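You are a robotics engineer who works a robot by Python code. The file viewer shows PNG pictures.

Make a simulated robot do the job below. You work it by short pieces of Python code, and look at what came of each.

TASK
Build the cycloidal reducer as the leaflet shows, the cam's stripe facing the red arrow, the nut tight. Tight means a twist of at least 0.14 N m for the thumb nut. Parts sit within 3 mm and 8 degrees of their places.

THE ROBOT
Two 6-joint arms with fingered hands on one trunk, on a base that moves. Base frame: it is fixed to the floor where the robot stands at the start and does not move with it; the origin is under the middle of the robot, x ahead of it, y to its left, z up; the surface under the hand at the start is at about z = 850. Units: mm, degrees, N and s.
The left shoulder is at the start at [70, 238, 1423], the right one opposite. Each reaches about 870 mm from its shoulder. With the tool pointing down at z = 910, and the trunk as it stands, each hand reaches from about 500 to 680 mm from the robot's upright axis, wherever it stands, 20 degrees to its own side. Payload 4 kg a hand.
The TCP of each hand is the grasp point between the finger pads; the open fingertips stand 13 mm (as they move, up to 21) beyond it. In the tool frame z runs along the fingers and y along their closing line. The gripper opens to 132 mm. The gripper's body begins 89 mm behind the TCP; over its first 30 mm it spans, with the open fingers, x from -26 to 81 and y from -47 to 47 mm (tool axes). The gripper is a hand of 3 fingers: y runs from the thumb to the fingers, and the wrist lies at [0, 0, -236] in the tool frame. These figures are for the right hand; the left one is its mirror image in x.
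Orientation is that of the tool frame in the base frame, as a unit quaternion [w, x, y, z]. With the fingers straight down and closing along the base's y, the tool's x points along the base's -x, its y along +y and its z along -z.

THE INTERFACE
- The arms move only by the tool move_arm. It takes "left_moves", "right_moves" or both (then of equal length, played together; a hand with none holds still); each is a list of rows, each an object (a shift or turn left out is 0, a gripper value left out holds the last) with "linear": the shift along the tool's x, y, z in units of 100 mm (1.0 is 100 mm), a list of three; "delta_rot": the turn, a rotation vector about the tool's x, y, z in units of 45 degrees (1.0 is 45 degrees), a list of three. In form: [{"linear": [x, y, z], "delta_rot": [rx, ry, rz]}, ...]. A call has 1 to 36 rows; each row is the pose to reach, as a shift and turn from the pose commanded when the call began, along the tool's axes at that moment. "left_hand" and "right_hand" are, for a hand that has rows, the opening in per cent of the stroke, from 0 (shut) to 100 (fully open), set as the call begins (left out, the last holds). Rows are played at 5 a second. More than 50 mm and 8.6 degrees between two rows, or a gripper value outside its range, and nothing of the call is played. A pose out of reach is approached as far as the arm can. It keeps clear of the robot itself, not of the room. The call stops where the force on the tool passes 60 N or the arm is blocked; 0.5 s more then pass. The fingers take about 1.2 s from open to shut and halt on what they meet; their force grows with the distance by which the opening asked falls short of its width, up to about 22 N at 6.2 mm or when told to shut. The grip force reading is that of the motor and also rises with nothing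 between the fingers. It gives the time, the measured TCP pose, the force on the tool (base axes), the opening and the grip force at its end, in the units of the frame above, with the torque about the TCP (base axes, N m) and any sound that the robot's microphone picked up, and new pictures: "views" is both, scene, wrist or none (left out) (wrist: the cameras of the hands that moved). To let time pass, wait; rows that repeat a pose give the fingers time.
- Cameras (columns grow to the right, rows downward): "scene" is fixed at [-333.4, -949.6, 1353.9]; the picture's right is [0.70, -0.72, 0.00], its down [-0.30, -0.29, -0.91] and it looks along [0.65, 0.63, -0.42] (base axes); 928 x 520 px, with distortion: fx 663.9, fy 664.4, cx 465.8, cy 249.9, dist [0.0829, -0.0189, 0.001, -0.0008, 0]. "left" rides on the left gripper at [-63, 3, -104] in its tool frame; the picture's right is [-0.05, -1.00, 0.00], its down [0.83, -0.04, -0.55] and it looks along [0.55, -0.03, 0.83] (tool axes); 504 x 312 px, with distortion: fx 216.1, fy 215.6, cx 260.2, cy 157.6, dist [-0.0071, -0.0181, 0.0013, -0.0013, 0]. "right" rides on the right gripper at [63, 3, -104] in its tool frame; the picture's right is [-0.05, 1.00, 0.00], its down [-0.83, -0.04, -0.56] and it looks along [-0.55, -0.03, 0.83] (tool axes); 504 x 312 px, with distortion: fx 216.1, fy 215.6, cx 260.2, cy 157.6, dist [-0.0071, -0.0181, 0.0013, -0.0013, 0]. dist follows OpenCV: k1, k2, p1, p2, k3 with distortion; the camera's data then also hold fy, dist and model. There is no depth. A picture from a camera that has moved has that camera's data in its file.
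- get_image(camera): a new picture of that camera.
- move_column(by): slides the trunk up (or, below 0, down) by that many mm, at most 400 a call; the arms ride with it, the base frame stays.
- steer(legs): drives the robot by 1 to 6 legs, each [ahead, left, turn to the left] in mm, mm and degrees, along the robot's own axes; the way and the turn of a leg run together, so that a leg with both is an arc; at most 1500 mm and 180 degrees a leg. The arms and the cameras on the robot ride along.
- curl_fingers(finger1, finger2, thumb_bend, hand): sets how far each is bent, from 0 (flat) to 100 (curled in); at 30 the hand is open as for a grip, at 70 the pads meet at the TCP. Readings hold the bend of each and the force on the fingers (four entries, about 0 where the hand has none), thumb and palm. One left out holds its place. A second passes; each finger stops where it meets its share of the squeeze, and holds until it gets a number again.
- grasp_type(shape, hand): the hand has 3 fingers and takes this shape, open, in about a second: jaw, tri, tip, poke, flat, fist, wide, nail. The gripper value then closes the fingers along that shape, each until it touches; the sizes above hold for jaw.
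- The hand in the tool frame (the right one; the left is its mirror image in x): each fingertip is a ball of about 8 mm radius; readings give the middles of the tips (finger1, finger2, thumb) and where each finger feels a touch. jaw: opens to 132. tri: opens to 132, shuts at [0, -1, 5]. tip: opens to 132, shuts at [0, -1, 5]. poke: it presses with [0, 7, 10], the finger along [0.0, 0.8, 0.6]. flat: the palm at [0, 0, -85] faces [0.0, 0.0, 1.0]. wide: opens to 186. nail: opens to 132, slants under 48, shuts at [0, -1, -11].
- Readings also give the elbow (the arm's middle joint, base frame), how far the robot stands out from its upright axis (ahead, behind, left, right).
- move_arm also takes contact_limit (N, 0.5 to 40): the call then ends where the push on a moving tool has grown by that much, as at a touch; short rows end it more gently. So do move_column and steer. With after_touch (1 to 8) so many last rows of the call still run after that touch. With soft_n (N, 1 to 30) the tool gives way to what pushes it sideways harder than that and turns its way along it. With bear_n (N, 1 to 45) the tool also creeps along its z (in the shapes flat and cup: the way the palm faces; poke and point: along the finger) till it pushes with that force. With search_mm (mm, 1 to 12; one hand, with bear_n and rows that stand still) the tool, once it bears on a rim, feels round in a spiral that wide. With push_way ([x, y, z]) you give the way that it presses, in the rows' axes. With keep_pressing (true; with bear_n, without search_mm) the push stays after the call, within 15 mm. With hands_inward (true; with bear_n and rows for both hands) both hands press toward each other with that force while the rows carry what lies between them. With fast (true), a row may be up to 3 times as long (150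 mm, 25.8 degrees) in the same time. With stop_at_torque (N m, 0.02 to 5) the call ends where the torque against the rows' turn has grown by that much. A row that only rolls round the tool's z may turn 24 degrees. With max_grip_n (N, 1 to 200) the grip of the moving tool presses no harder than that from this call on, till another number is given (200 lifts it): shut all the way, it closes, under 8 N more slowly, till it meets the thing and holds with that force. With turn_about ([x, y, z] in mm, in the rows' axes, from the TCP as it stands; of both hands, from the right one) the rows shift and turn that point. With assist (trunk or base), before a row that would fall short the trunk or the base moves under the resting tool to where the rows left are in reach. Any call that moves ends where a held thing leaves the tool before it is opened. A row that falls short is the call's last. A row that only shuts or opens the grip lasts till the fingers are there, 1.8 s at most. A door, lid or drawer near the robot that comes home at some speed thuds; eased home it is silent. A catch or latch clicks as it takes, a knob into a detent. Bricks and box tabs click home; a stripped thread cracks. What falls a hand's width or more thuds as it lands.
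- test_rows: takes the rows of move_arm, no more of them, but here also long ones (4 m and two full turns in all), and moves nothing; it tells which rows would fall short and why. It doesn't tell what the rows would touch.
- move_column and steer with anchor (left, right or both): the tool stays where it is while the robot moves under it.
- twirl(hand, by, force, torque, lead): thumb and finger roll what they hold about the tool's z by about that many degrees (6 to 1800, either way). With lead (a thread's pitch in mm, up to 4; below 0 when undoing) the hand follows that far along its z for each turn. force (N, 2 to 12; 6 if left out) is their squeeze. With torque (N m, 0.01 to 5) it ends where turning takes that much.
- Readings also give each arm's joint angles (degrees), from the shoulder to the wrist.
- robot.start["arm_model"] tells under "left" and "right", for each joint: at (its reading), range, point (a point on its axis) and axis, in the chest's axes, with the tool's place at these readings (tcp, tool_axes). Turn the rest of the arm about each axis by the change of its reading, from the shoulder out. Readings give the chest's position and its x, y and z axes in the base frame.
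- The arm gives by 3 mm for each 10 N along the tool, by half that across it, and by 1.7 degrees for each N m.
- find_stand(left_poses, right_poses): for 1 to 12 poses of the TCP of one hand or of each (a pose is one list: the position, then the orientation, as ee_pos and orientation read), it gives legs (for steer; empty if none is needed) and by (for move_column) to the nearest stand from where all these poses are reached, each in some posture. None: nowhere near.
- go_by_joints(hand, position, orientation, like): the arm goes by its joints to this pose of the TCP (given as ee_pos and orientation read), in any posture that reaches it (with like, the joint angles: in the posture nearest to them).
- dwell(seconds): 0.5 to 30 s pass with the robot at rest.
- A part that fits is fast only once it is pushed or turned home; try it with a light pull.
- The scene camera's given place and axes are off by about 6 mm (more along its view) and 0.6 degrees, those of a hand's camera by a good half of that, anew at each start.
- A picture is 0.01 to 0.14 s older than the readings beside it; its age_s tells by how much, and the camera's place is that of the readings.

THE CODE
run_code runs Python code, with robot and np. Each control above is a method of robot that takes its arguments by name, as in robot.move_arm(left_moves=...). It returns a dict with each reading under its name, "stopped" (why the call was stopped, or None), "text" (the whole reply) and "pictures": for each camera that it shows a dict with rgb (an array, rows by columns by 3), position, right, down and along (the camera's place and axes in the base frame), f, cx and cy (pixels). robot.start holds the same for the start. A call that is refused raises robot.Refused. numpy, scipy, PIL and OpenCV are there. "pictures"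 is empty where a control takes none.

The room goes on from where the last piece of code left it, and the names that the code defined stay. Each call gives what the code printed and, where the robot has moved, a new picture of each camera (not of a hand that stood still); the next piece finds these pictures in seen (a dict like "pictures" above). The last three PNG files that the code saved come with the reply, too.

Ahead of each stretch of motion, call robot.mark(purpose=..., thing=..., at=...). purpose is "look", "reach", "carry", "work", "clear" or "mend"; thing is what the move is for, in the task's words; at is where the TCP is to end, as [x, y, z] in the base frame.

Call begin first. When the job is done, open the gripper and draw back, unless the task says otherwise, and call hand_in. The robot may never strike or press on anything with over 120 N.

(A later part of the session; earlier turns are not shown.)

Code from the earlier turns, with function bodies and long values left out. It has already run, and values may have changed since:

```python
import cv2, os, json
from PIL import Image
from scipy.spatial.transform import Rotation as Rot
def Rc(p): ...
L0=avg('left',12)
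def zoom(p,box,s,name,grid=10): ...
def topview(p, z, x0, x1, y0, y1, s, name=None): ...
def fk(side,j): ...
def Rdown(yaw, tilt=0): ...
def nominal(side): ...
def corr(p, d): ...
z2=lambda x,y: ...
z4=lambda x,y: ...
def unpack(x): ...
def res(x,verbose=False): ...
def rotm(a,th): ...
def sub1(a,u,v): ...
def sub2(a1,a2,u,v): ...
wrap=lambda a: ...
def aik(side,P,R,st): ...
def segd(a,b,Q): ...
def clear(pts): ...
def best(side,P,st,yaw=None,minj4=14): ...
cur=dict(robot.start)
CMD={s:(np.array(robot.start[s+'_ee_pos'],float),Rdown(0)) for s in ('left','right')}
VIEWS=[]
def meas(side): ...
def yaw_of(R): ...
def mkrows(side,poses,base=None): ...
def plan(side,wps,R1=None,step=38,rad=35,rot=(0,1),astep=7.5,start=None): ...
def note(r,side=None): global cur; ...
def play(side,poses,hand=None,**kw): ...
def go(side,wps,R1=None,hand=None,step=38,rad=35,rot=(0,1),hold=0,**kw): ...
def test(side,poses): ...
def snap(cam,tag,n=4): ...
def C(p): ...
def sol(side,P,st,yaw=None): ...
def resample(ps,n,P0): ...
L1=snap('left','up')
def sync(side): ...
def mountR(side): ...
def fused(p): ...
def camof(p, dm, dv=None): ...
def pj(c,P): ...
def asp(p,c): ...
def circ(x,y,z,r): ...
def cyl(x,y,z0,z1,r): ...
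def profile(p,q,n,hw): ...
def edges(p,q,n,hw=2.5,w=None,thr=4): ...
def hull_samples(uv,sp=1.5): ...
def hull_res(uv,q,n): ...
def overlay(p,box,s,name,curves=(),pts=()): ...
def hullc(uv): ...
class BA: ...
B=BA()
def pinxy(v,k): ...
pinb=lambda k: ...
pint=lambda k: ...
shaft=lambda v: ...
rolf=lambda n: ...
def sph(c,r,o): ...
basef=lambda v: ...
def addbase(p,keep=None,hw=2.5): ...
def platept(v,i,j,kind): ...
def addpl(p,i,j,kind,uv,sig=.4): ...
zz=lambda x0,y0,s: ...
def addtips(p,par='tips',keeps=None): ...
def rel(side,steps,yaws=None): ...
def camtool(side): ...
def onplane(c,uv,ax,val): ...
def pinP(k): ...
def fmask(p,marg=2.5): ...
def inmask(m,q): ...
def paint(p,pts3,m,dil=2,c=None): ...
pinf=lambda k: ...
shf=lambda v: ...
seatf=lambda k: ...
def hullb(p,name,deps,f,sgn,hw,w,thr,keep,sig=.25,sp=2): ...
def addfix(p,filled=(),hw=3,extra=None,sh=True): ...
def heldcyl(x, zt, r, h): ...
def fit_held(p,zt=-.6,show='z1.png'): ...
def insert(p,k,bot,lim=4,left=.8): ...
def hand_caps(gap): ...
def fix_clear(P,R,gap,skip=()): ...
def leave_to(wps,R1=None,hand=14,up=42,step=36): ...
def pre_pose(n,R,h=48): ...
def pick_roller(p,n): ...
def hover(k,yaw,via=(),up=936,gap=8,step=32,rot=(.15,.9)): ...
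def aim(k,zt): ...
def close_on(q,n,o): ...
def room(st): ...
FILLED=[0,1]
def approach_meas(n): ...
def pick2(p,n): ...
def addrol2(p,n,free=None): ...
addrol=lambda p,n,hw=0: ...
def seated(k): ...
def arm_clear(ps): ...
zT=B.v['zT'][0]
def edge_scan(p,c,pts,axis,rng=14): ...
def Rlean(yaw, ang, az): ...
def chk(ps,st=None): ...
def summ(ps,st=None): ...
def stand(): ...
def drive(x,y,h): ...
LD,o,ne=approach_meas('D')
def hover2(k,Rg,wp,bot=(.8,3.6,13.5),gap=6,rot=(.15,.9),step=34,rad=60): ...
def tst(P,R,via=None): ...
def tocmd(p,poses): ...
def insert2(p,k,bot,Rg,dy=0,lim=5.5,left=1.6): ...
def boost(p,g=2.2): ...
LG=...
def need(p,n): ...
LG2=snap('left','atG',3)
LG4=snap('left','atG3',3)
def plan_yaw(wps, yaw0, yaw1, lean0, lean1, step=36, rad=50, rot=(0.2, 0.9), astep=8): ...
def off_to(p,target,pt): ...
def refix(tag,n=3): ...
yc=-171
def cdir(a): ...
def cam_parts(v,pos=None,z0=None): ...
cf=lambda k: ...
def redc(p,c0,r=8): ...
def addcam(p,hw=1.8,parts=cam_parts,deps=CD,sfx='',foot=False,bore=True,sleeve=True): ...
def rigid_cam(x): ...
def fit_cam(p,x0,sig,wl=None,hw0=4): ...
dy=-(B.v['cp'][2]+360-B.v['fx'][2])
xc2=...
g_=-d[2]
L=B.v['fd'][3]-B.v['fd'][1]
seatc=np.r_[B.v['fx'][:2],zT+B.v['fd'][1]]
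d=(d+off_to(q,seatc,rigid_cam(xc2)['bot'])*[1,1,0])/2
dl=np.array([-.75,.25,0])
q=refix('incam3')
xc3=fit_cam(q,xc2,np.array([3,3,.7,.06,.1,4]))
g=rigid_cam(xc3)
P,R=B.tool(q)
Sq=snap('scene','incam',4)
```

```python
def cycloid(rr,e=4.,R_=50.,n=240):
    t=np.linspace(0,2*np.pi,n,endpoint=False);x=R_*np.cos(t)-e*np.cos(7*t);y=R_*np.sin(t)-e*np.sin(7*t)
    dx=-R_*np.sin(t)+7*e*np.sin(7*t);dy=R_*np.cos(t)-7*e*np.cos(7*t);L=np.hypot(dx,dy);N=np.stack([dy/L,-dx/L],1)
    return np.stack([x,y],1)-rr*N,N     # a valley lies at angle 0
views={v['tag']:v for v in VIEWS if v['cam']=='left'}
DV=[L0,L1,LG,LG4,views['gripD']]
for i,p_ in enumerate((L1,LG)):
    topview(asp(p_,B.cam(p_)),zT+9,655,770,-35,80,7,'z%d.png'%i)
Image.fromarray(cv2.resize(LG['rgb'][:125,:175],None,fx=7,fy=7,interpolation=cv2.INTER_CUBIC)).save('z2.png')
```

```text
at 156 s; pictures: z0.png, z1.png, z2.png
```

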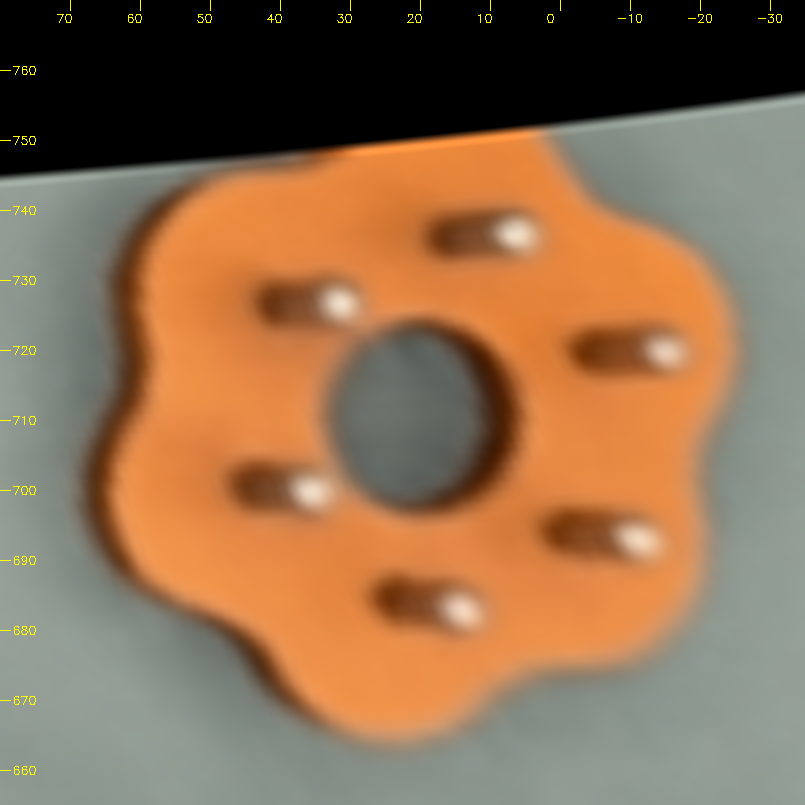

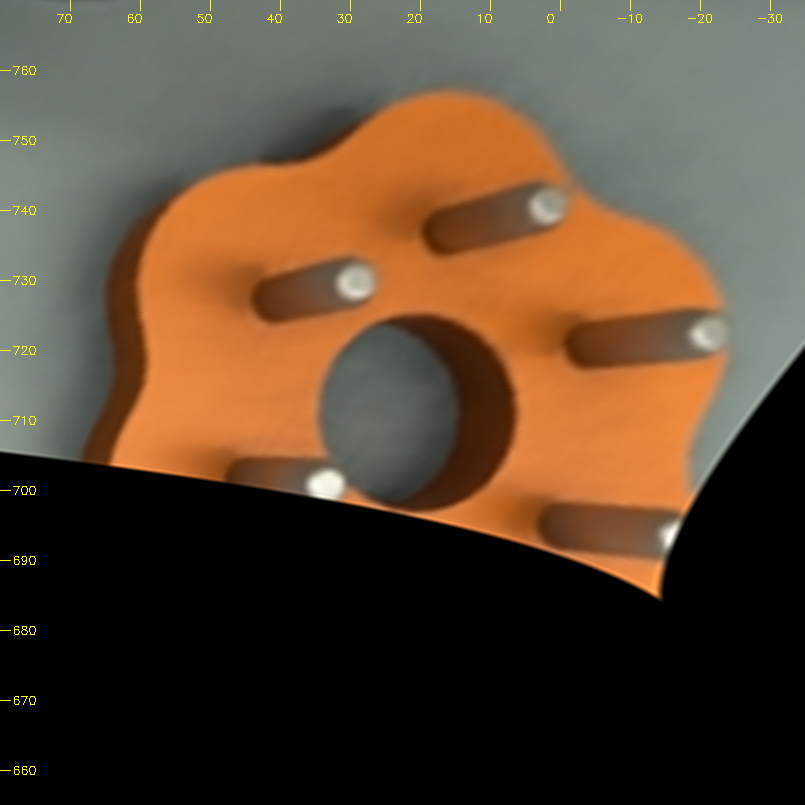

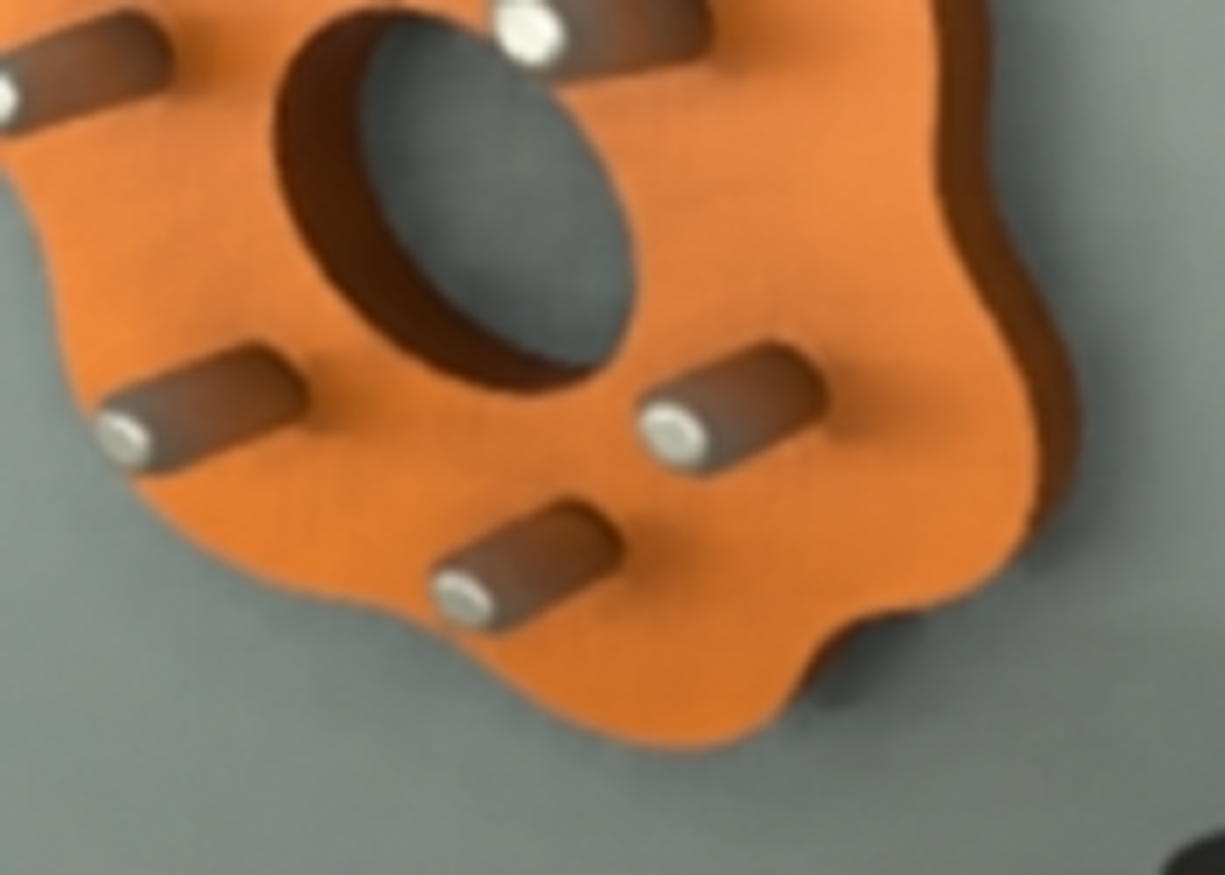

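```python
B.par('dp',[711,20.5,-9.5],[5,5,10]);B.par('dd',[3.5,7.2,9.3,14.3,26.5,3.3,14.5],[1,1,2,1,2,1,3])
DD=['dp','dd','zT']
def disc_local(dd):
    pr,N=cycloid(dd[1],dd[0]);Rm=rotm([0,0,1],np.radians(30))[:2,:2];pr=pr@Rm.T;N=N@Rm.T   # a lobe lies at angle 0; z=0 is the top face
    pins=np.array([dd[4]*cdir(60*k) for k in range(6)])
    return dict(prof=np.c_[pr,np.zeros(len(pr))],N=np.c_[N,np.zeros(len(pr))],bore=circ(0,0,0,dd[3]),pins=pins,
       pinb=[np.r_[cyl(*c,0,dd[6]-1,dd[5]),circ(*c,dd[6],dd[5]-1)] for c in pins],pint=np.c_[pins,np.full(6,dd[6])],foot=np.c_[pr,np.full(len(pr),-dd[2])])
def disc_tab(v): return rotm([0,0,1],np.radians(v['dp'][2])),np.r_[v['dp'][:2],v['zT']+v['dd'][2]]
def curve(p,name,deps,f,sel,hw,w,thr,keep,sig=.25,outward=None):
    # f(v) -> 3D curve (closed); matches edges along the curve's normals
    uv=pj(B.cam(p),f(B.v));tg=np.roll(uv,-1,0)-np.roll(uv,1,0);n=np.stack([tg[:,1],-tg[:,0]],1);n/=np.linalg.norm(n,axis=1)[:,None]
    if ((uv-uv.mean(0))*n).sum()<0: n=-n
    q=uv[sel];n=n[sel];e,ok=edges(p,q,n,hw,w,thr);ok&=keep(q,n);ii=np.arange(len(uv))[sel][ok];e=e[ok];n=n[ok]
    B.obs=[o for o in B.obs if not(o[0] is p and o[1]==name)]
    if len(e)>3:
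        sg=sig*max(1,np.sqrt(len(e)/20));B.add(p,name,deps,lambda v,c:((e-pj(c,f(v)[ii]))*n).sum(1)/sg)
    return e
def brightc(p,c0,r):
    f=p['f32'];yy,xx=np.mgrid[:f.shape[0],:f.shape[1]];c=np.array(c0,float)
    for rr in (r*1.8,r*1.3,r*1.2):
        m=np.hypot(xx-c[0],yy-c[1])<rr
        if m.sum()<4: return None
        b=f[...,2];w=np.maximum(b-(b[m].max()*.62),0)*m;c=np.array([(w*xx).sum(),(w*yy).sum()])/w.sum()
    return c
def adddisc(p,pose=disc_tab,deps=DD,hw=2.5,extra=(),sfx='',pins=True):
    c=B.cam(p);m=fmask(p).copy();Rr,t=pose(B.v);g=disc_local(B.v['dd']);W=lambda X:X@Rr.T+t
    for x in extra: m=paint(p,x,m,2)
    mp=m
    for k in range(6): mp=paint(p,W(g['pinb'][k]),mp,2,c)
    def F(key,k=None):
        def f(v):
            R_,t_=pose(v);X=disc_local(v['dd'])[key];X=X if k is None else X[k];return X@R_.T+t_
        return f
    E=[curve(p,'prof'+sfx,deps,F('prof'),slice(0,None,2),hw,(.8,.2,-.45),4,lambda q,n:~inmask(mp,q)),
       curve(p,'dbore'+sfx,deps,F('bore'),slice(0,None,2),hw,(-.8,-.2,.45),4,lambda q,n:~inmask(mp,q))]
    if pins:
      for k in range(6):
        uv=pj(c,W(g['pint'][k]));rr=2.4*216/((W(g['pint'][k])-c[0])@c[1][2])
        mo=m
        if 6<uv[0]<497 and 6<uv[1]<305 and not inmask(cv2.dilate(m,np.ones((5,5),np.uint8)),uv[None])[0]:
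            inside=cv2.pointPolygonTest(pj(c,W(g['prof'])).astype(np.float32),(float(uv[0]),float(uv[1])),True)>rr*2.2 and cv2.pointPolygonTest(pj(c,W(g['bore'])).astype(np.float32),(float(uv[0]),float(uv[1])),True)<-rr*1.5
            if inside:
                cc=brightc(p,uv,rr);B.pt(p,'dpt%d'%k+sfx,deps,F('pint',k),cc,.4);E.append(cc[None])
        for j in range(6):
            if j!=k: mo=paint(p,W(g['pinb'][j]),mo,2,c)
        b0=pj(c,W(np.r_[g['pins'][k],0]))
        E.append(B.hull(p,'dpin%d'%k+sfx,deps,F('pinb',k),min(hw,2),(-1,0,0),5,lambda q,n:~inmask(mo,q)&(np.linalg.norm(q-uv,axis=1)>rr*2.2),sig=.35))
    return np.concatenate(E)
def showdisc(p,box,s,name,pose=disc_tab,E=None,more=()):
    c=B.cam(p);Rr,t=pose(B.v);g=disc_local(B.v['dd']);W=lambda X:pj(c,X@Rr.T+t)
    overlay(p,box,s,name,[W(g['prof']),W(g['foot']),W(g['bore'])]+[hullc(W(x)) for x in g['pinb']]+list(more),[] if E is None else [E])
addrol2(views['gripD'],'D') if False else None
for rep in range(4):
    EE=[adddisc(p_,hw=3 if rep<2 else 2) for p_ in (L0,L1,LG,LG2,LD)];B.solve(it=4)
B.show('dp','dd','zT','m_left')
showdisc(LG,(0,0,175,125),7,'z1.png',E=EE[2]);showdisc(L1,(360,0,450,75),10,'z0.png',E=EE[1]);showdisc(LD,(160,185,245,270),9,'z2.png',E=EE[4])
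```

```text
dp [710.57  20.31  -8.4 ] +- [0.22 0.29 0.06]
dd [ 3.44  7.31  9.62 14.13 26.03  3.37 15.2 ] +- [0.03 0.06 0.26 0.03 0.05 0.02 0.14]
zT [850.63] +- [0.3]
m_left [ 0.85 -1.61  6.52 -0.04 -0.02 -0.21] +- [0.15 0.21 0.28 0.04 0.03 0.04]
at 156 s; pictures: z1.png, z0.png, z2.png
```

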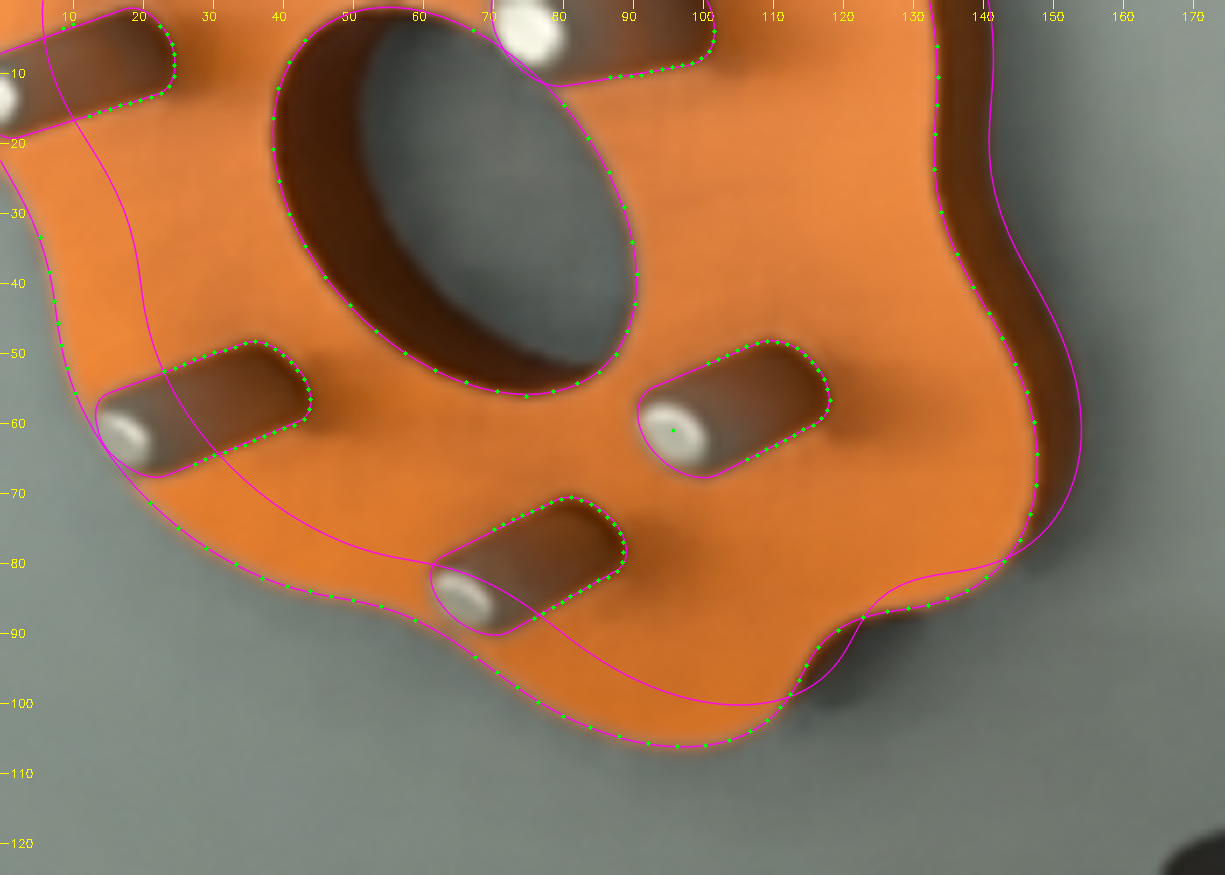

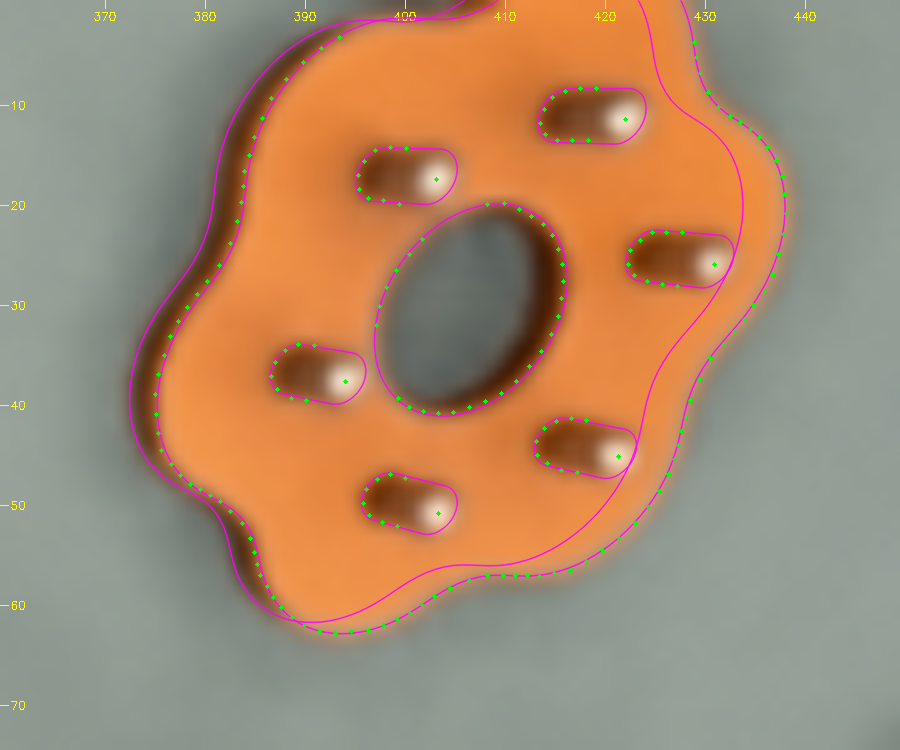

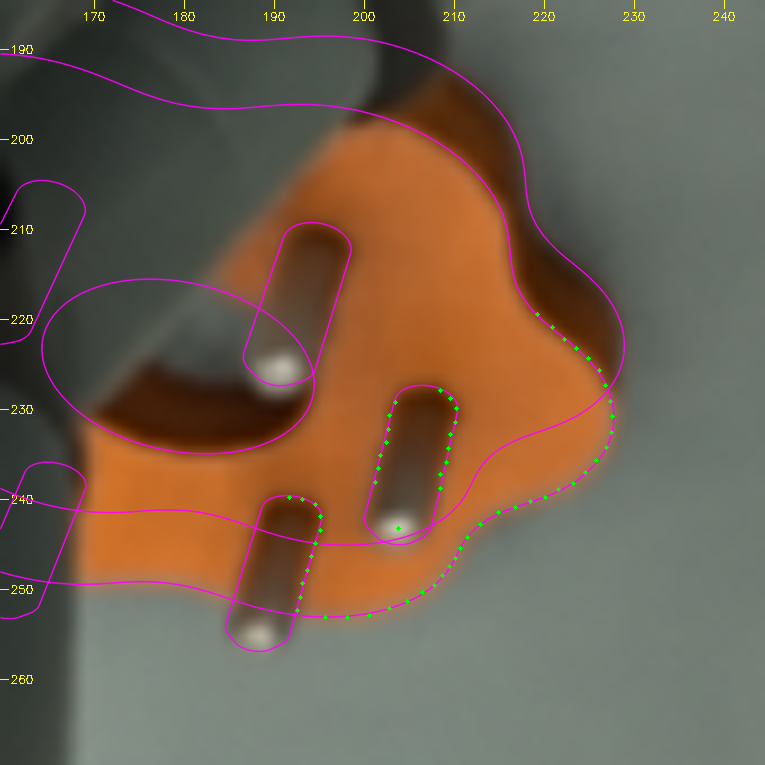

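```python
def grasp_disc(lobe,k,s):
    # returns yaw, TCP xy offset from the disc centre, finger contact data
    al=lobe+30+60*k;Rp_=B.v['dd'][4];a=Rp_*cdir(al-30);b=Rp_*cdir(al+30);t=Rp_*cdir(al+180+30*s);M=(a+b)/2;y=(M-t)/np.linalg.norm(M-t)
    return np.degrees(np.arctan2(y[1],y[0]))-90,(M+t)/2,(a,b,t)
def caps_y(ys):
    out=[]
    for i,x in enumerate((-12,12,0)):
        y=abs(ys[i]);sg=1 if i<2 else -1;zt=5.2 if i<2 else 4
        yd=np.interp(y,[8,27,74],[20.5,38,72]);ym=np.interp(y,[8,27,74],[35,45,62] if i<2 else [39,48,64])
        ch=np.array([[x,sg*y,zt],[x,sg*yd,zt-25],[x,sg*ym,zt-50]])
        for a,b,r in zip(ch[:-1],ch[1:],(8,8.7)): out+=[np.r_[a+(b-a)*t,r] for t in np.linspace(0,1,13)]
    return np.array(out)
def clr(P,R,ys):
    H=caps_y(ys);W=H[:,:3]@R.T+P;v=B.v;best=1e9
    for xy,r,h in [(pinxy(v,k),3,v['fd'][2]) for k in range(7)]+[(pinxy(v,k),7,v['fd'][1]+14) for k in range(7)]:
        best=min(best,(np.hypot(np.maximum(np.linalg.norm(W[:,:2]-xy,axis=1)-r,0),np.maximum(W[:,2]-v['zT'][0]-h,0))-H[:,3]).min())
    return best
a0=B.v['fx'][2];dc=B.v['fx'][:2]+3.5*cdir(a0);zb=B.v['zT'][0]+B.v['fd'][1]
for s in(1,-1):
  for k in range(6):
    yw,o,pp=grasp_disc(a0+30,k,s);R=Rdown(yw);P=np.r_[dc+o,zb+9.7+14]
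    loc=[R.T@np.r_[q_-o,0] for q_ in pp];f=sorted(loc[:2],key=lambda v:v[0]);ys=np.array([f[0][1]+10.6,f[1][1]+10.6,loc[2][1]-10.4])
    print(s,k,'place yaw',round(wrap(yw),1),ys.round(1),'clear held',round(clr(P,R,ys),1),'open',round(clr(P,R,[41,41,-41]),1),'open, 4 higher',round(clr(P+[0,0,4],R,[41,41,-41]),1),'pick yaw',round(wrap(grasp_disc(B.v['dp'][2],k,s)[0]),1))
```

```text
1 0 place yaw 157.0 [ 30.5  37.7 -33.9] clear held 0.8 open -7.9 open, 4 higher -6.8 pick yaw -52.3
1 1 place yaw -143.0 [ 30.5  37.7 -33.9] clear held 2.3 open -3.8 open, 4 higher -3.3 pick yaw 7.7
1 2 place yaw -83.0 [ 30.5  37.7 -33.9] clear held 2.5 open -0.2 open, 4 higher 0.9 pick yaw 67.7
1 3 place yaw -23.0 [ 30.5  37.7 -33.9] clear held 3.0 open 0.5 open, 4 higher 1.9 pick yaw 127.7
1 4 place yaw 37.0 [ 30.5  37.7 -33.9] clear held 4.3 open -1.2 open, 4 higher 0.2 pick yaw -172.3
1 5 place yaw 97.0 [ 30.5  37.7 -33.9] clear held 2.0 open -4.8 open, 4 higher -4.2 pick yaw -112.3
-1 0 place yaw 124.8 [ 37.7  30.5 -33.9] clear held 4.3 open -1.2 open, 4 higher 0.2 pick yaw -84.5
-1 1 place yaw -175.2 [ 37.7  30.5 -33.9] clear held 3.0 open 0.5 open, 4 higher 1.9 pick yaw -24.5
-1 2 place yaw -115.2 [ 37.7  30.5 -33.9] clear held 2.5 open -0.2 open, 4 higher 0.9 pick yaw 35.5
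-1 3 place yaw -55.2 [ 37.7  30.5 -33.9] clear held 2.3 open -3.8 open, 4 higher -3.3 pick yaw 95.5
-1 4 place yaw 4.8 [ 37.7  30.5 -33.9] clear held 0.8 open -7.9 open, 4 higher -6.8 pick yaw 155.5
-1 5 place yaw 64.8 [ 37.7  30.5 -33.9] clear held 2.0 open -4.8 open, 4 higher -4.2 pick yaw -144.5
at 156 s; pictures: none, as the robot has not moved
```

```python
P0,R0_=CMD['left'];robot.mark(purpose='clear',thing='cam',at=[340.,-345.,972.])
ps=[(P0,R0_)]+plan_yaw([P0+[0,0,48],(338,-348,970)],yc+dy,-275,(6,yc+dy-12),(0,0),rot=(.45,1),rad=15,step=16,astep=8.3)
print(len(ps),robot.test_rows(left_moves=mkrows('left',ps))['text'].split('\n')[0],np.round([p_[0][2] for p_ in ps]),round(clr(P0,R0_,[18,18,-18]),1))
play('left',ps,15)
LK5=snap('left','camset',6)
ex=cyl(*B.v['fx'][:2],zb,zb+46,19)
for hw in (4,2.5): addfix(LK5,FILLED,hw,extra=ex,sh=False);B.solve()
Sq=snap('scene','camset',8)
topview(asp(LK5,B.cam(LK5)),zb+9.5,285,365,-377,-297,11,'z1.png');zoom(Sq,(455,240,510,295),15,'z2.png')
```

```text
15 every row is in reach [904. 906. 911. 916. 922. 928. 933. 939. 945. 950. 956. 960. 965. 968.
 970.] 15.3
t=160.5 left pos [ 337.2 -349.1  971.6] cmd [ 338. -348.  970.] yaw 85.1 tilt [0.  0.2] F [0.6, 0.2, -0.7] T [0.01, -0.03, 0.02] gap 21.6 gf 0.0 ff [0.0, 0.1, 0.0, 0.1, 0.1, 0.1] stop None
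  | left joints allow a turn about the tool's z of: [60.0, -280.0]
at 161 s; pictures: scene, left, z1.png, z2.png
```

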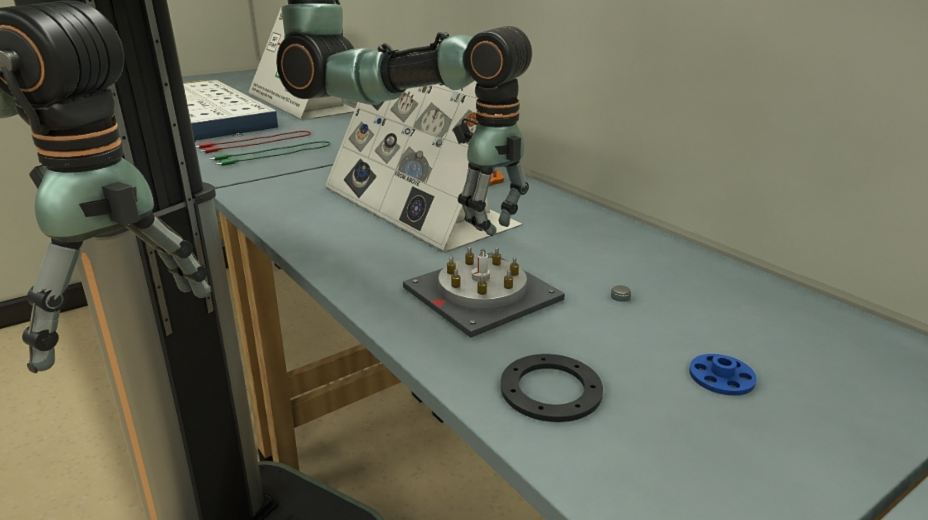

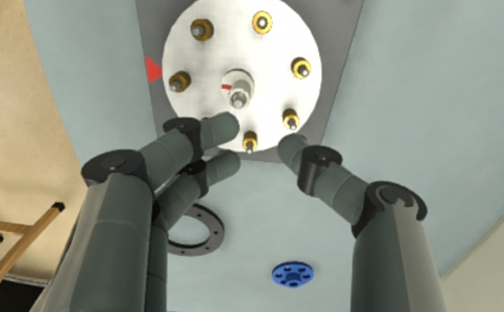

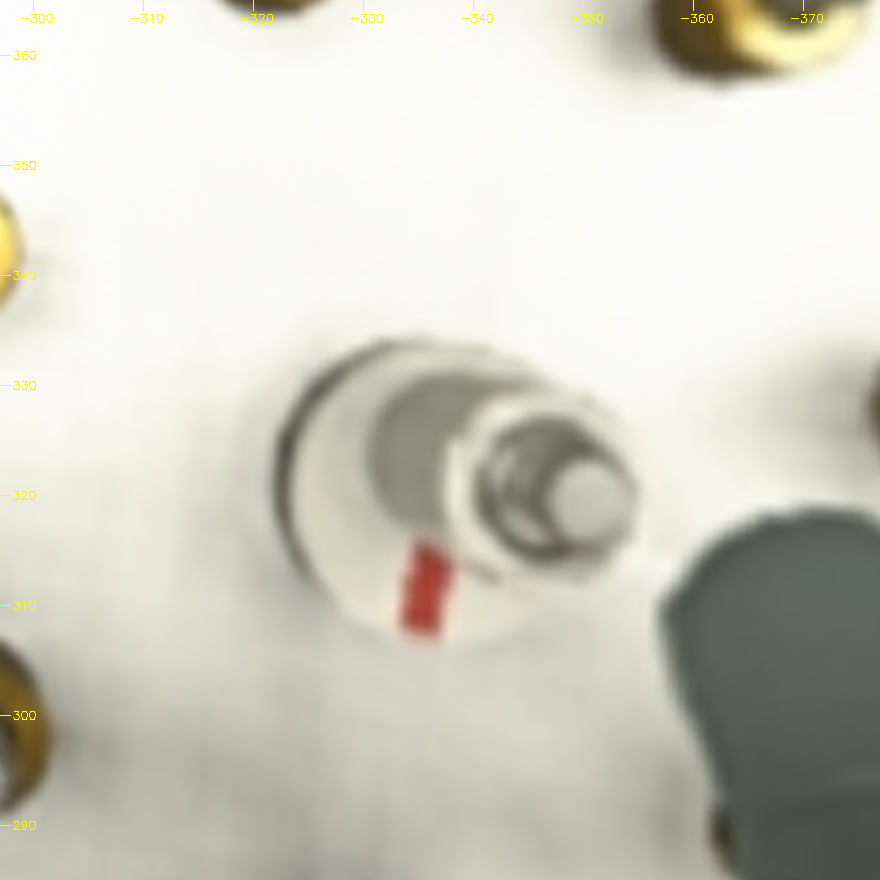

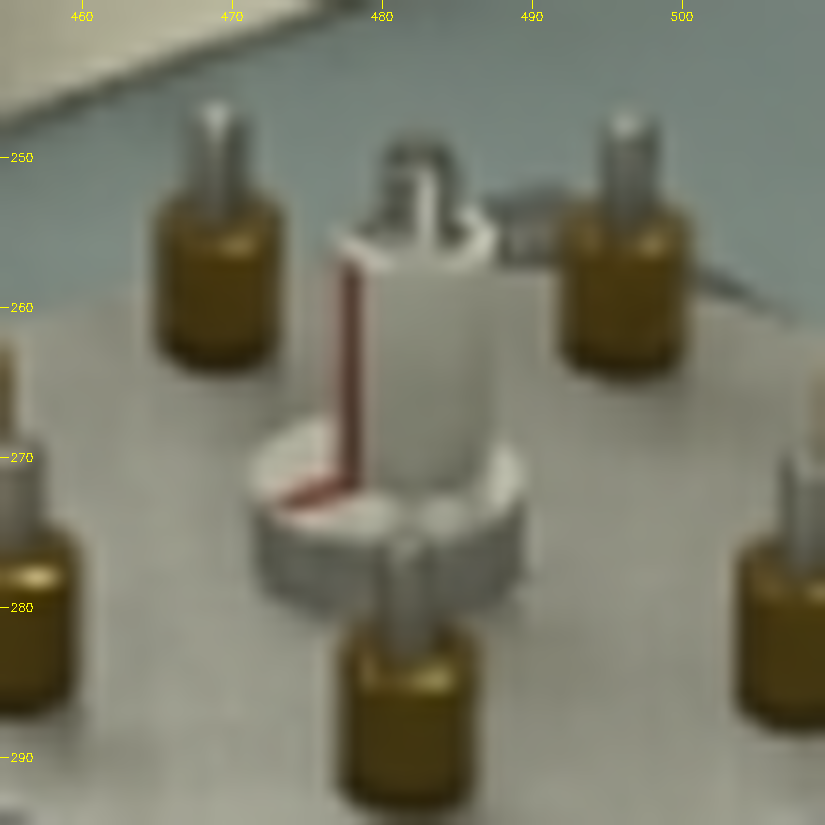

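```python
print(B.v['fx'],np.degrees(np.arctan2(*(onplane(B.cam(LK5),redc(LK5,(226,87),7),2,zb+9.8)[:2]-B.v['fx'][:2])[::-1])))
yw,o,pp=grasp_disc(B.v['dp'][2],4,-1);print(wrap(yw));yd=wrap(yw)-360;Rd=Rdown(yd)
tg=np.r_[B.v['dp'][:2]+o,zT+9.6+15.2+13+12]
ps=plan_yaw([(560,-380,982),(675,-170,935),(tg[0]-3,tg[1]-50,tg[2]+2),tg],-275,yd,(0,0),(0,0),rot=(.05,.6),rad=70)
o_=summ(ps+[(tg-[0,0,26],Rd)]);t=robot.test_rows(left_moves=mkrows('left',ps+[(tg-[0,0,26],Rd)]))['text'].split('\n')[0];print(len(ps),t,[x[:2] for x in o_ if x])
robot.mark(purpose='reach',thing='cycloid disc',at=[float(tg[0]),float(tg[1]),874.5])
if 'every' in t and min(x[1] for x in o_ if x)>45 and min(x[0] for x in o_ if x)>72:
    play('left',ps,55);LP=snap('left','predisc',5);print(cur['left_fingertips'])
    for hw in (5,3,2): E=adddisc(LP,hw=hw);B.solve(it=4)
    B.show('dp','dd',B.vi(LP));showdisc(LP,(160,40,370,210),6,'z1.png',E=E)
```

```text
[ 323.77513401 -337.74135708  170.93502338] 170.36746264429414
155.50221126154332
none [] min arm-leaflet,hand-leaflet,wrist-wall,hand-wall [86, 39, 94, 52] jmin [ -52   -4   64   -4 -103 -109] jmax [ 11  69 103  95 -35 -43]
20 every row is in reach [(204, 140), (193, 123), (164, 109), (137, 97), (114, 91), (98, 86), (88, 76), (86, 61), (90, 45), (97, 39), (107, 39), (113, 50), (125, 64), (135, 76), (141, 87), (145, 96), (148, 105), (149, 111), (150, 113), (150, 113), (128, 126)]
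at 161 s; pictures: scene
```

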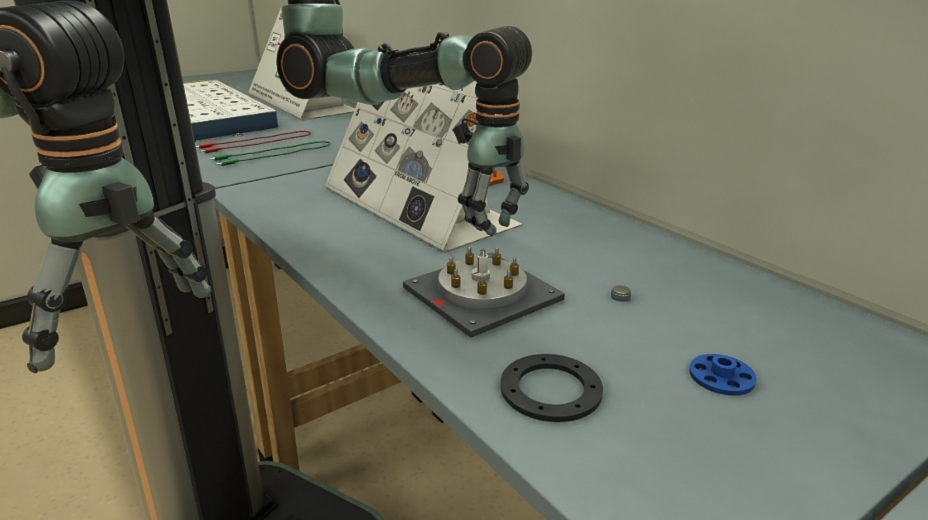

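```python
ps=plan_yaw([(615,-375,980),(690,-190,938),(tg[0]-3,tg[1]-50,tg[2]+2),tg],-275,yd,(0,0),(0,0),rot=(.05,.55),rad=70)
o_=summ(ps+[(tg-[0,0,26],Rd)]);t=robot.test_rows(left_moves=mkrows('left',ps+[(tg-[0,0,26],Rd)]))['text'].split('\n')[0];print(len(ps),t)
if 'every' in t and min(x[1] for x in o_ if x)>45 and min(x[0] for x in o_ if x)>72:
    play('left',ps,55);LP=snap('left','predisc',5);print(cur['left_fingertips'])
    for hw in (5,3,2): E=adddisc(LP,hw=hw);B.solve(it=4)
    B.show('dp','dd',B.vi(LP));showdisc(LP,(160,40,370,210),6,'z1.png',E=E)
```

```text
none [] min arm-leaflet,hand-leaflet,wrist-wall,hand-wall [89, 67, 90, 48] jmin [ -52   -4   64   -4 -103 -109] jmax [ 15  69 103  95 -35 -48]
21 every row is in reach
t=165.8 left pos [715.2  18.7 900. ] cmd [717.   19.3 900.5] yaw 155.8 tilt [ 0. -0.] F [0.0, 0.5, 0.3] T [-0.02, 0.0, 0.0] gap 71.7 gf 0.1 ff [0.0, 0.1, 0.1, 0.0, 0.1, 0.0] stop None
  | left joints allow a turn about the tool's z of: [100.0, -240.0]
[[-12.6, 43.6, 4.5], [11.7, 44.1, 4.5], [0.8, -45.6, 3.7]]
dp [710.52  20.37  -8.4 ] +- [0.21 0.26 0.06]
dd [ 3.44  7.33  9.57 14.12 26.02  3.37 15.06] +- [0.03 0.06 0.25 0.03 0.04 0.02 0.13]
v86 [ 0.42 -0.32  1.15  0.    0.02  0.01] +- [0.25 0.27 0.24 0.07 0.07 0.06]
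at 166 s; pictures: scene, left, z1.png
```

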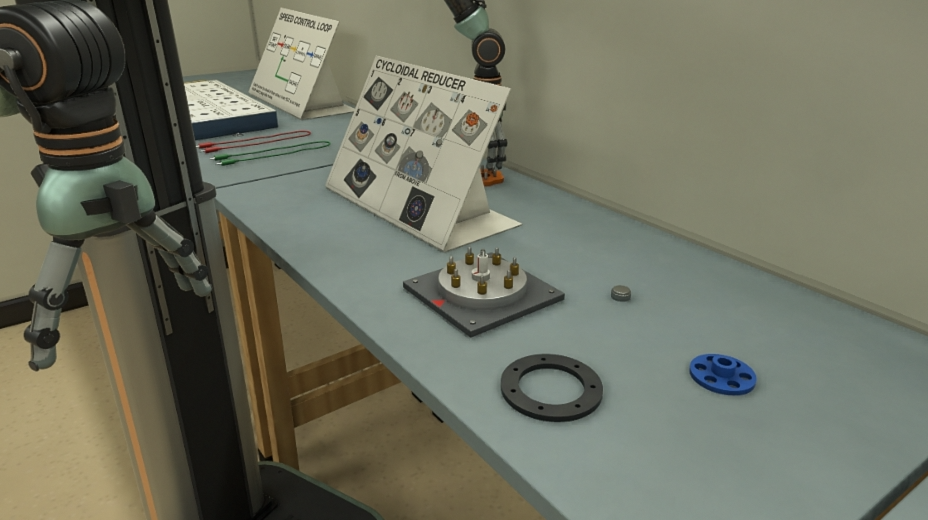

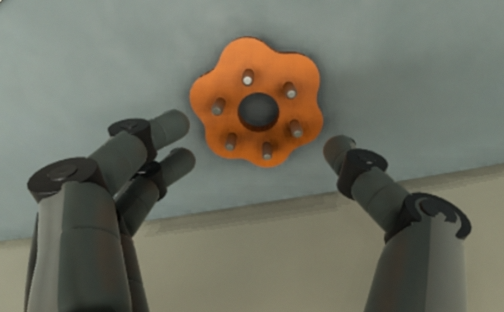

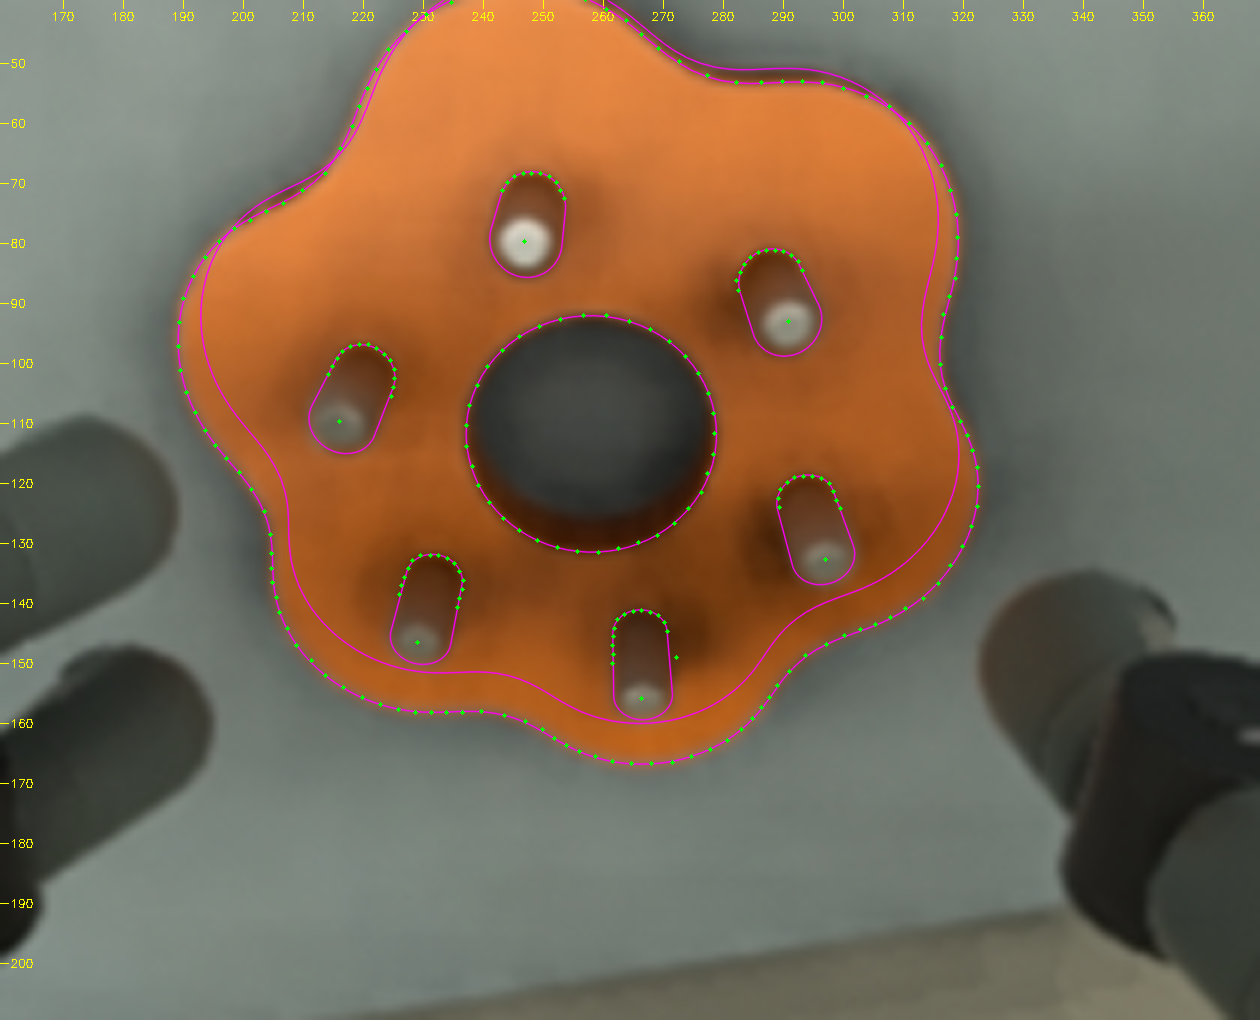

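```python
def disc_need(p):
    yw,o,pp=grasp_disc(B.v['dp'][2],4,-1);P,R=B.tool(p);zt=B.v['zT'][0]+B.v['dd'][2]
    print('pins in tool',[(R.T@(np.r_[B.v['dp'][:2]+q_,zt+9.6]-P)).round(1) for q_ in pp],'dyaw',round(wrap(yw-yaw_of(R)),2))
    return np.r_[B.v['dp'][:2]+o,zt+14.4]-P
d=disc_need(LP);print(d);h=-d[2];dl=d*[1,1,0]
zs=list(np.linspace(0,h-4,int((h-4)/4.8)+2)[1:])+[h-1.5,h]
play('left',rel('left',[dl*min(1,(i+1)/2)-[0,0,z] for i,z in enumerate(zs)]),contact_limit=2.5)
LP2=snap('left','atdisc',4)
for hw in (5,3,2): E=adddisc(LP2,hw=hw);B.solve(it=4)
d=disc_need(LP2);print(d);P,R=B.tool(LP2)
if abs((R.T@d)[0])<2.5 and abs(d[2])<2:
    play('left',rel('left',[d*[1,1,.6]]*6),hand=0,max_grip_n=12);note(robot.dwell(seconds=.5),'left');print(cur['left_fingertips'],cur['left_bend']);LP3=snap('left','gripdisc',5)
    showdisc(LP3,(140,50,390,230),5,'z1.png')
```

```text
pins in tool [array([-11.5,  25.6,  31.3]), array([13.5, 18.5, 31.3]), array([  1.2, -24.9,  31.3])] dyaw -0.26
[  1.59917995   0.80426062 -26.50155166]
t=167.6 left pos [716.6  19.1 874.8] cmd [718.6  20.2 874. ] yaw 155.8 tilt [ 0. -0.] F [0.2, -0.1, -0.4] T [0.0, -0.01, -0.04] gap 71.7 gf 0.0 ff [0.1, 0.0, 0.0, 0.0, 0.1, 0.0] stop None
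  | left joints allow a turn about the tool's z of: [100.0, -240.0]
pins in tool [array([-12.6,  27.3,   5.3]), array([12.5, 20.2,  5.3]), array([  0.2, -23.1,   5.3])] dyaw -0.24
[-0.07278499 -0.31503281 -0.52079408]
t=169.6 left pos [716.5  20.3 874.3] cmd [718.5  19.8 873.7] yaw 155.8 tilt [-0.  -0.1] F [0.6, 0.0, 0.0] T [-0.02, 0.01, 0.01] gap 48.6 gf 11.9 ff [5.7, 5.7, 0.0, 0.0, 11.0, 0.1] stop None
  | left joints allow a turn about the tool's z of: [100.0, -240.0]
t=170.1 left pos [716.5  20.3 874.3] cmd [718.5  19.8 873.7] yaw 155.8 tilt [-0.  -0.1] F [-0.3, 0.3, 0.5] T [-0.02, 0.01, -0.03] gap 48.6 gf 11.3 ff [5.8, 5.7, 0.0, 0.0, 11.2, 0.0] stop None
[[-11.7, 34.8, 4.6], [11.8, 29.5, 4.7], [-0.3, -34.0, 4.0]] [53.0, 57.0, 55.0]
at 170 s; pictures: scene, left, z1.png
```

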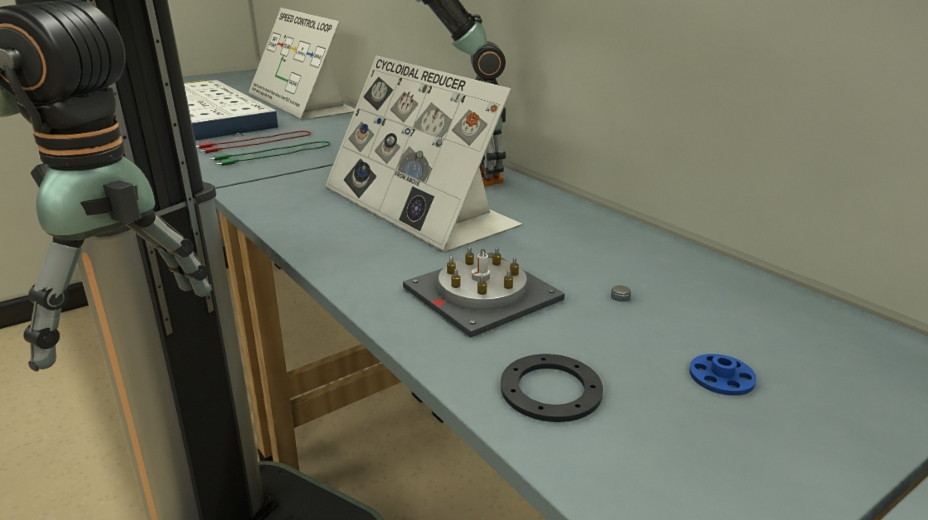

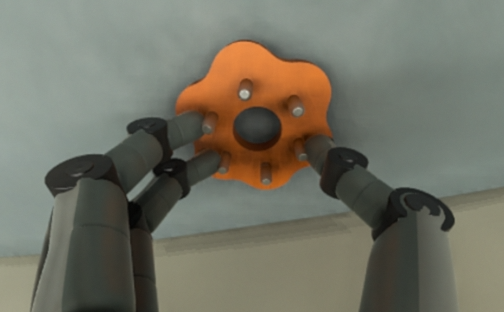

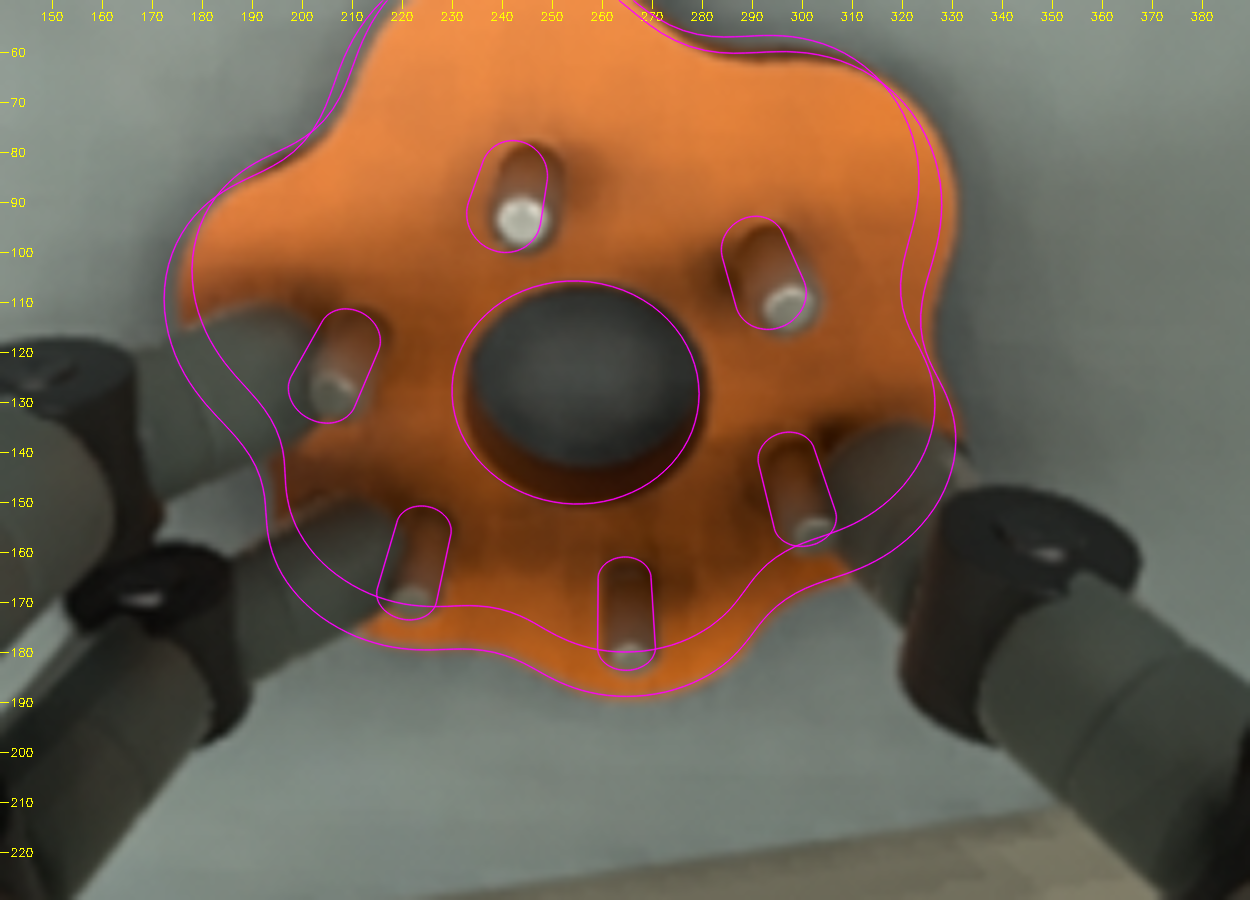

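```python
def vtool(p,v):
    dv=v[B.vi(p)];P,R=p.setdefault('fu',fused(p));return P+dv[:3],Rot.from_rotvec(np.radians(dv[3:])).as_matrix()@R
FL=np.diag([1.,-1,-1])
def hand_pose(x): return Rot.from_rotvec(np.radians([x[3],x[4],0])).as_matrix()@rotm([0,0,1],np.radians(x[5]))@FL,np.array(x[:3])
def held_pose(p,name):
    n=B.vi(p)
    def f(v):
        dv=v[n];P,R=p.setdefault('fu',fused(p));P=P+dv[:3];R=Rot.from_rotvec(np.radians(dv[3:])).as_matrix()@R;Rh,th=hand_pose(v[name]);return R@Rh,P+R@th
    return f
def to_hand(p,Rw,tw):
    P,R=B.tool(p);Rh=R.T@Rw@FL;ax=Rh[:,2];tl=np.degrees([-ax[1],ax[0]]);return np.r_[R.T@(tw-P),tl,np.degrees(np.arctan2(Rh[1,0],Rh[0,0]))]
x0=to_hand(LP3,*disc_tab(B.v));B.par('dh0',x0,[3,3,.5,.2,.2,3])
for hw in (5,3,2): E=adddisc(LP3,held_pose(LP3,'dh0'),['dh0','dd'],hw);B.solve(['dh0'],it=4)
print(x0.round(2));B.show('dh0')
a0=B.v['fx'][2];dc=B.v['fx'][:2]+3.5*cdir(a0);zb=B.v['zT'][0]+B.v['fd'][1]
def place_pose(xh,yaw_near,cen,zc,ang,sym):
    # tool pose that puts the held part level, its origin at (cen,zc), its angle at ang (mod sym)
    Rh,th=hand_pose(xh);best=None
    for k in range(int(round(360/sym))):
        R=rotm([0,0,1],np.radians(ang+k*sym))@Rh.T;e=abs(wrap(yaw_of(R)-yaw_near))
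        if best is None or e<best[0]: best=(e,np.r_[cen,zc]-R@th,R)
    return best[1],best[2]
tg,Rp=place_pose(B.v['dh0'],-235,dc,922+9.6,a0+30,60);yp=yaw_of(Rp)-360;print(tg,yp,np.degrees(Rp[:2,2]))
P0=CMD['left'][0]
ps=plan_yaw([(P0[0]-2,P0[1]-3,899),(705,-90,912),(685,-200,938),(615,-378,980),(430,-365,975),(tg[0],tg[1],972),tg],yd,yp,(0,0),(0,0),rot=(.55,.9),rad=50,step=32)
o_=summ(ps);t=robot.test_rows(left_moves=mkrows('left',ps+[(tg-[0,0,42],Rp)]))['text'].split('\n')[0];print(len(ps),t,np.round([p_[0] for p_ in ps[-6:]]))
robot.mark(purpose='carry',thing='cycloid disc',at=[float(tg[0]),float(tg[1]),float(tg[2]-42)])
if 'every' in t and min(x[1] for x in o_ if x)>45 and min(x[0] for x in o_ if x)>72:
    play('left',ps);LP4=snap('left','hovdisc',6);print(cur['left_fingertips'])
    Sq=snap('scene','hovdisc',4);zoom(Sq,(430,205,535,305),9,'z2.png')
    c=B.cam(LP4);showdisc(LP4,(100,0,420,230),4.3,'z1.png',held_pose(LP4,'dh0'),more=[pj(c,basef(B.v))]+[hullc(pj(c,seatf(k)(B.v))) for k in range(7)])
```

```text
[ -5.72   2.24  14.25   0.1   -0.07 -15.85]
dh0 [ -5.39   0.99  14.57   0.11   0.06 -14.48] +- [0.04 0.03 0.09 0.14 0.12 0.07]
[ 324.34114324 -340.91742047  946.15827459] -233.53997409611202 [-0.12257353 -0.01089952]
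none [] min arm-leaflet,hand-leaflet,wrist-wall,hand-wall [88, 68, 92, 49] jmin [ -48   -9   68   -9 -103  -70] jmax [ 17  68 104  89 -39 -48]
25 every row is in reach [[ 438. -364.  975.]
 [ 407. -359.  974.]
 [ 376. -353.  973.]
 [ 346. -346.  970.]
 [ 325. -341.  959.]
 [ 324. -341.  946.]]
t=176.2 left pos [ 323.8 -342.3  947.6] cmd [ 324.3 -340.9  946.2] yaw 126.6 tilt [0.1 0.4] F [-0.2, -0.5, -0.6] T [-0.02, 0.0, 0.03] gap 48.3 gf 12.0 ff [5.6, 6.1, 0.0, 0.1, 11.5, 0.1] stop None
  | left joints allow a turn about the tool's z of: [100.0, -240.0]
[[-11.7, 34.8, 4.6], [11.8, 29.5, 4.7], [-0.3, -34.0, 4.0]]
at 176 s; pictures: scene, left, z2.png, z1.png
```

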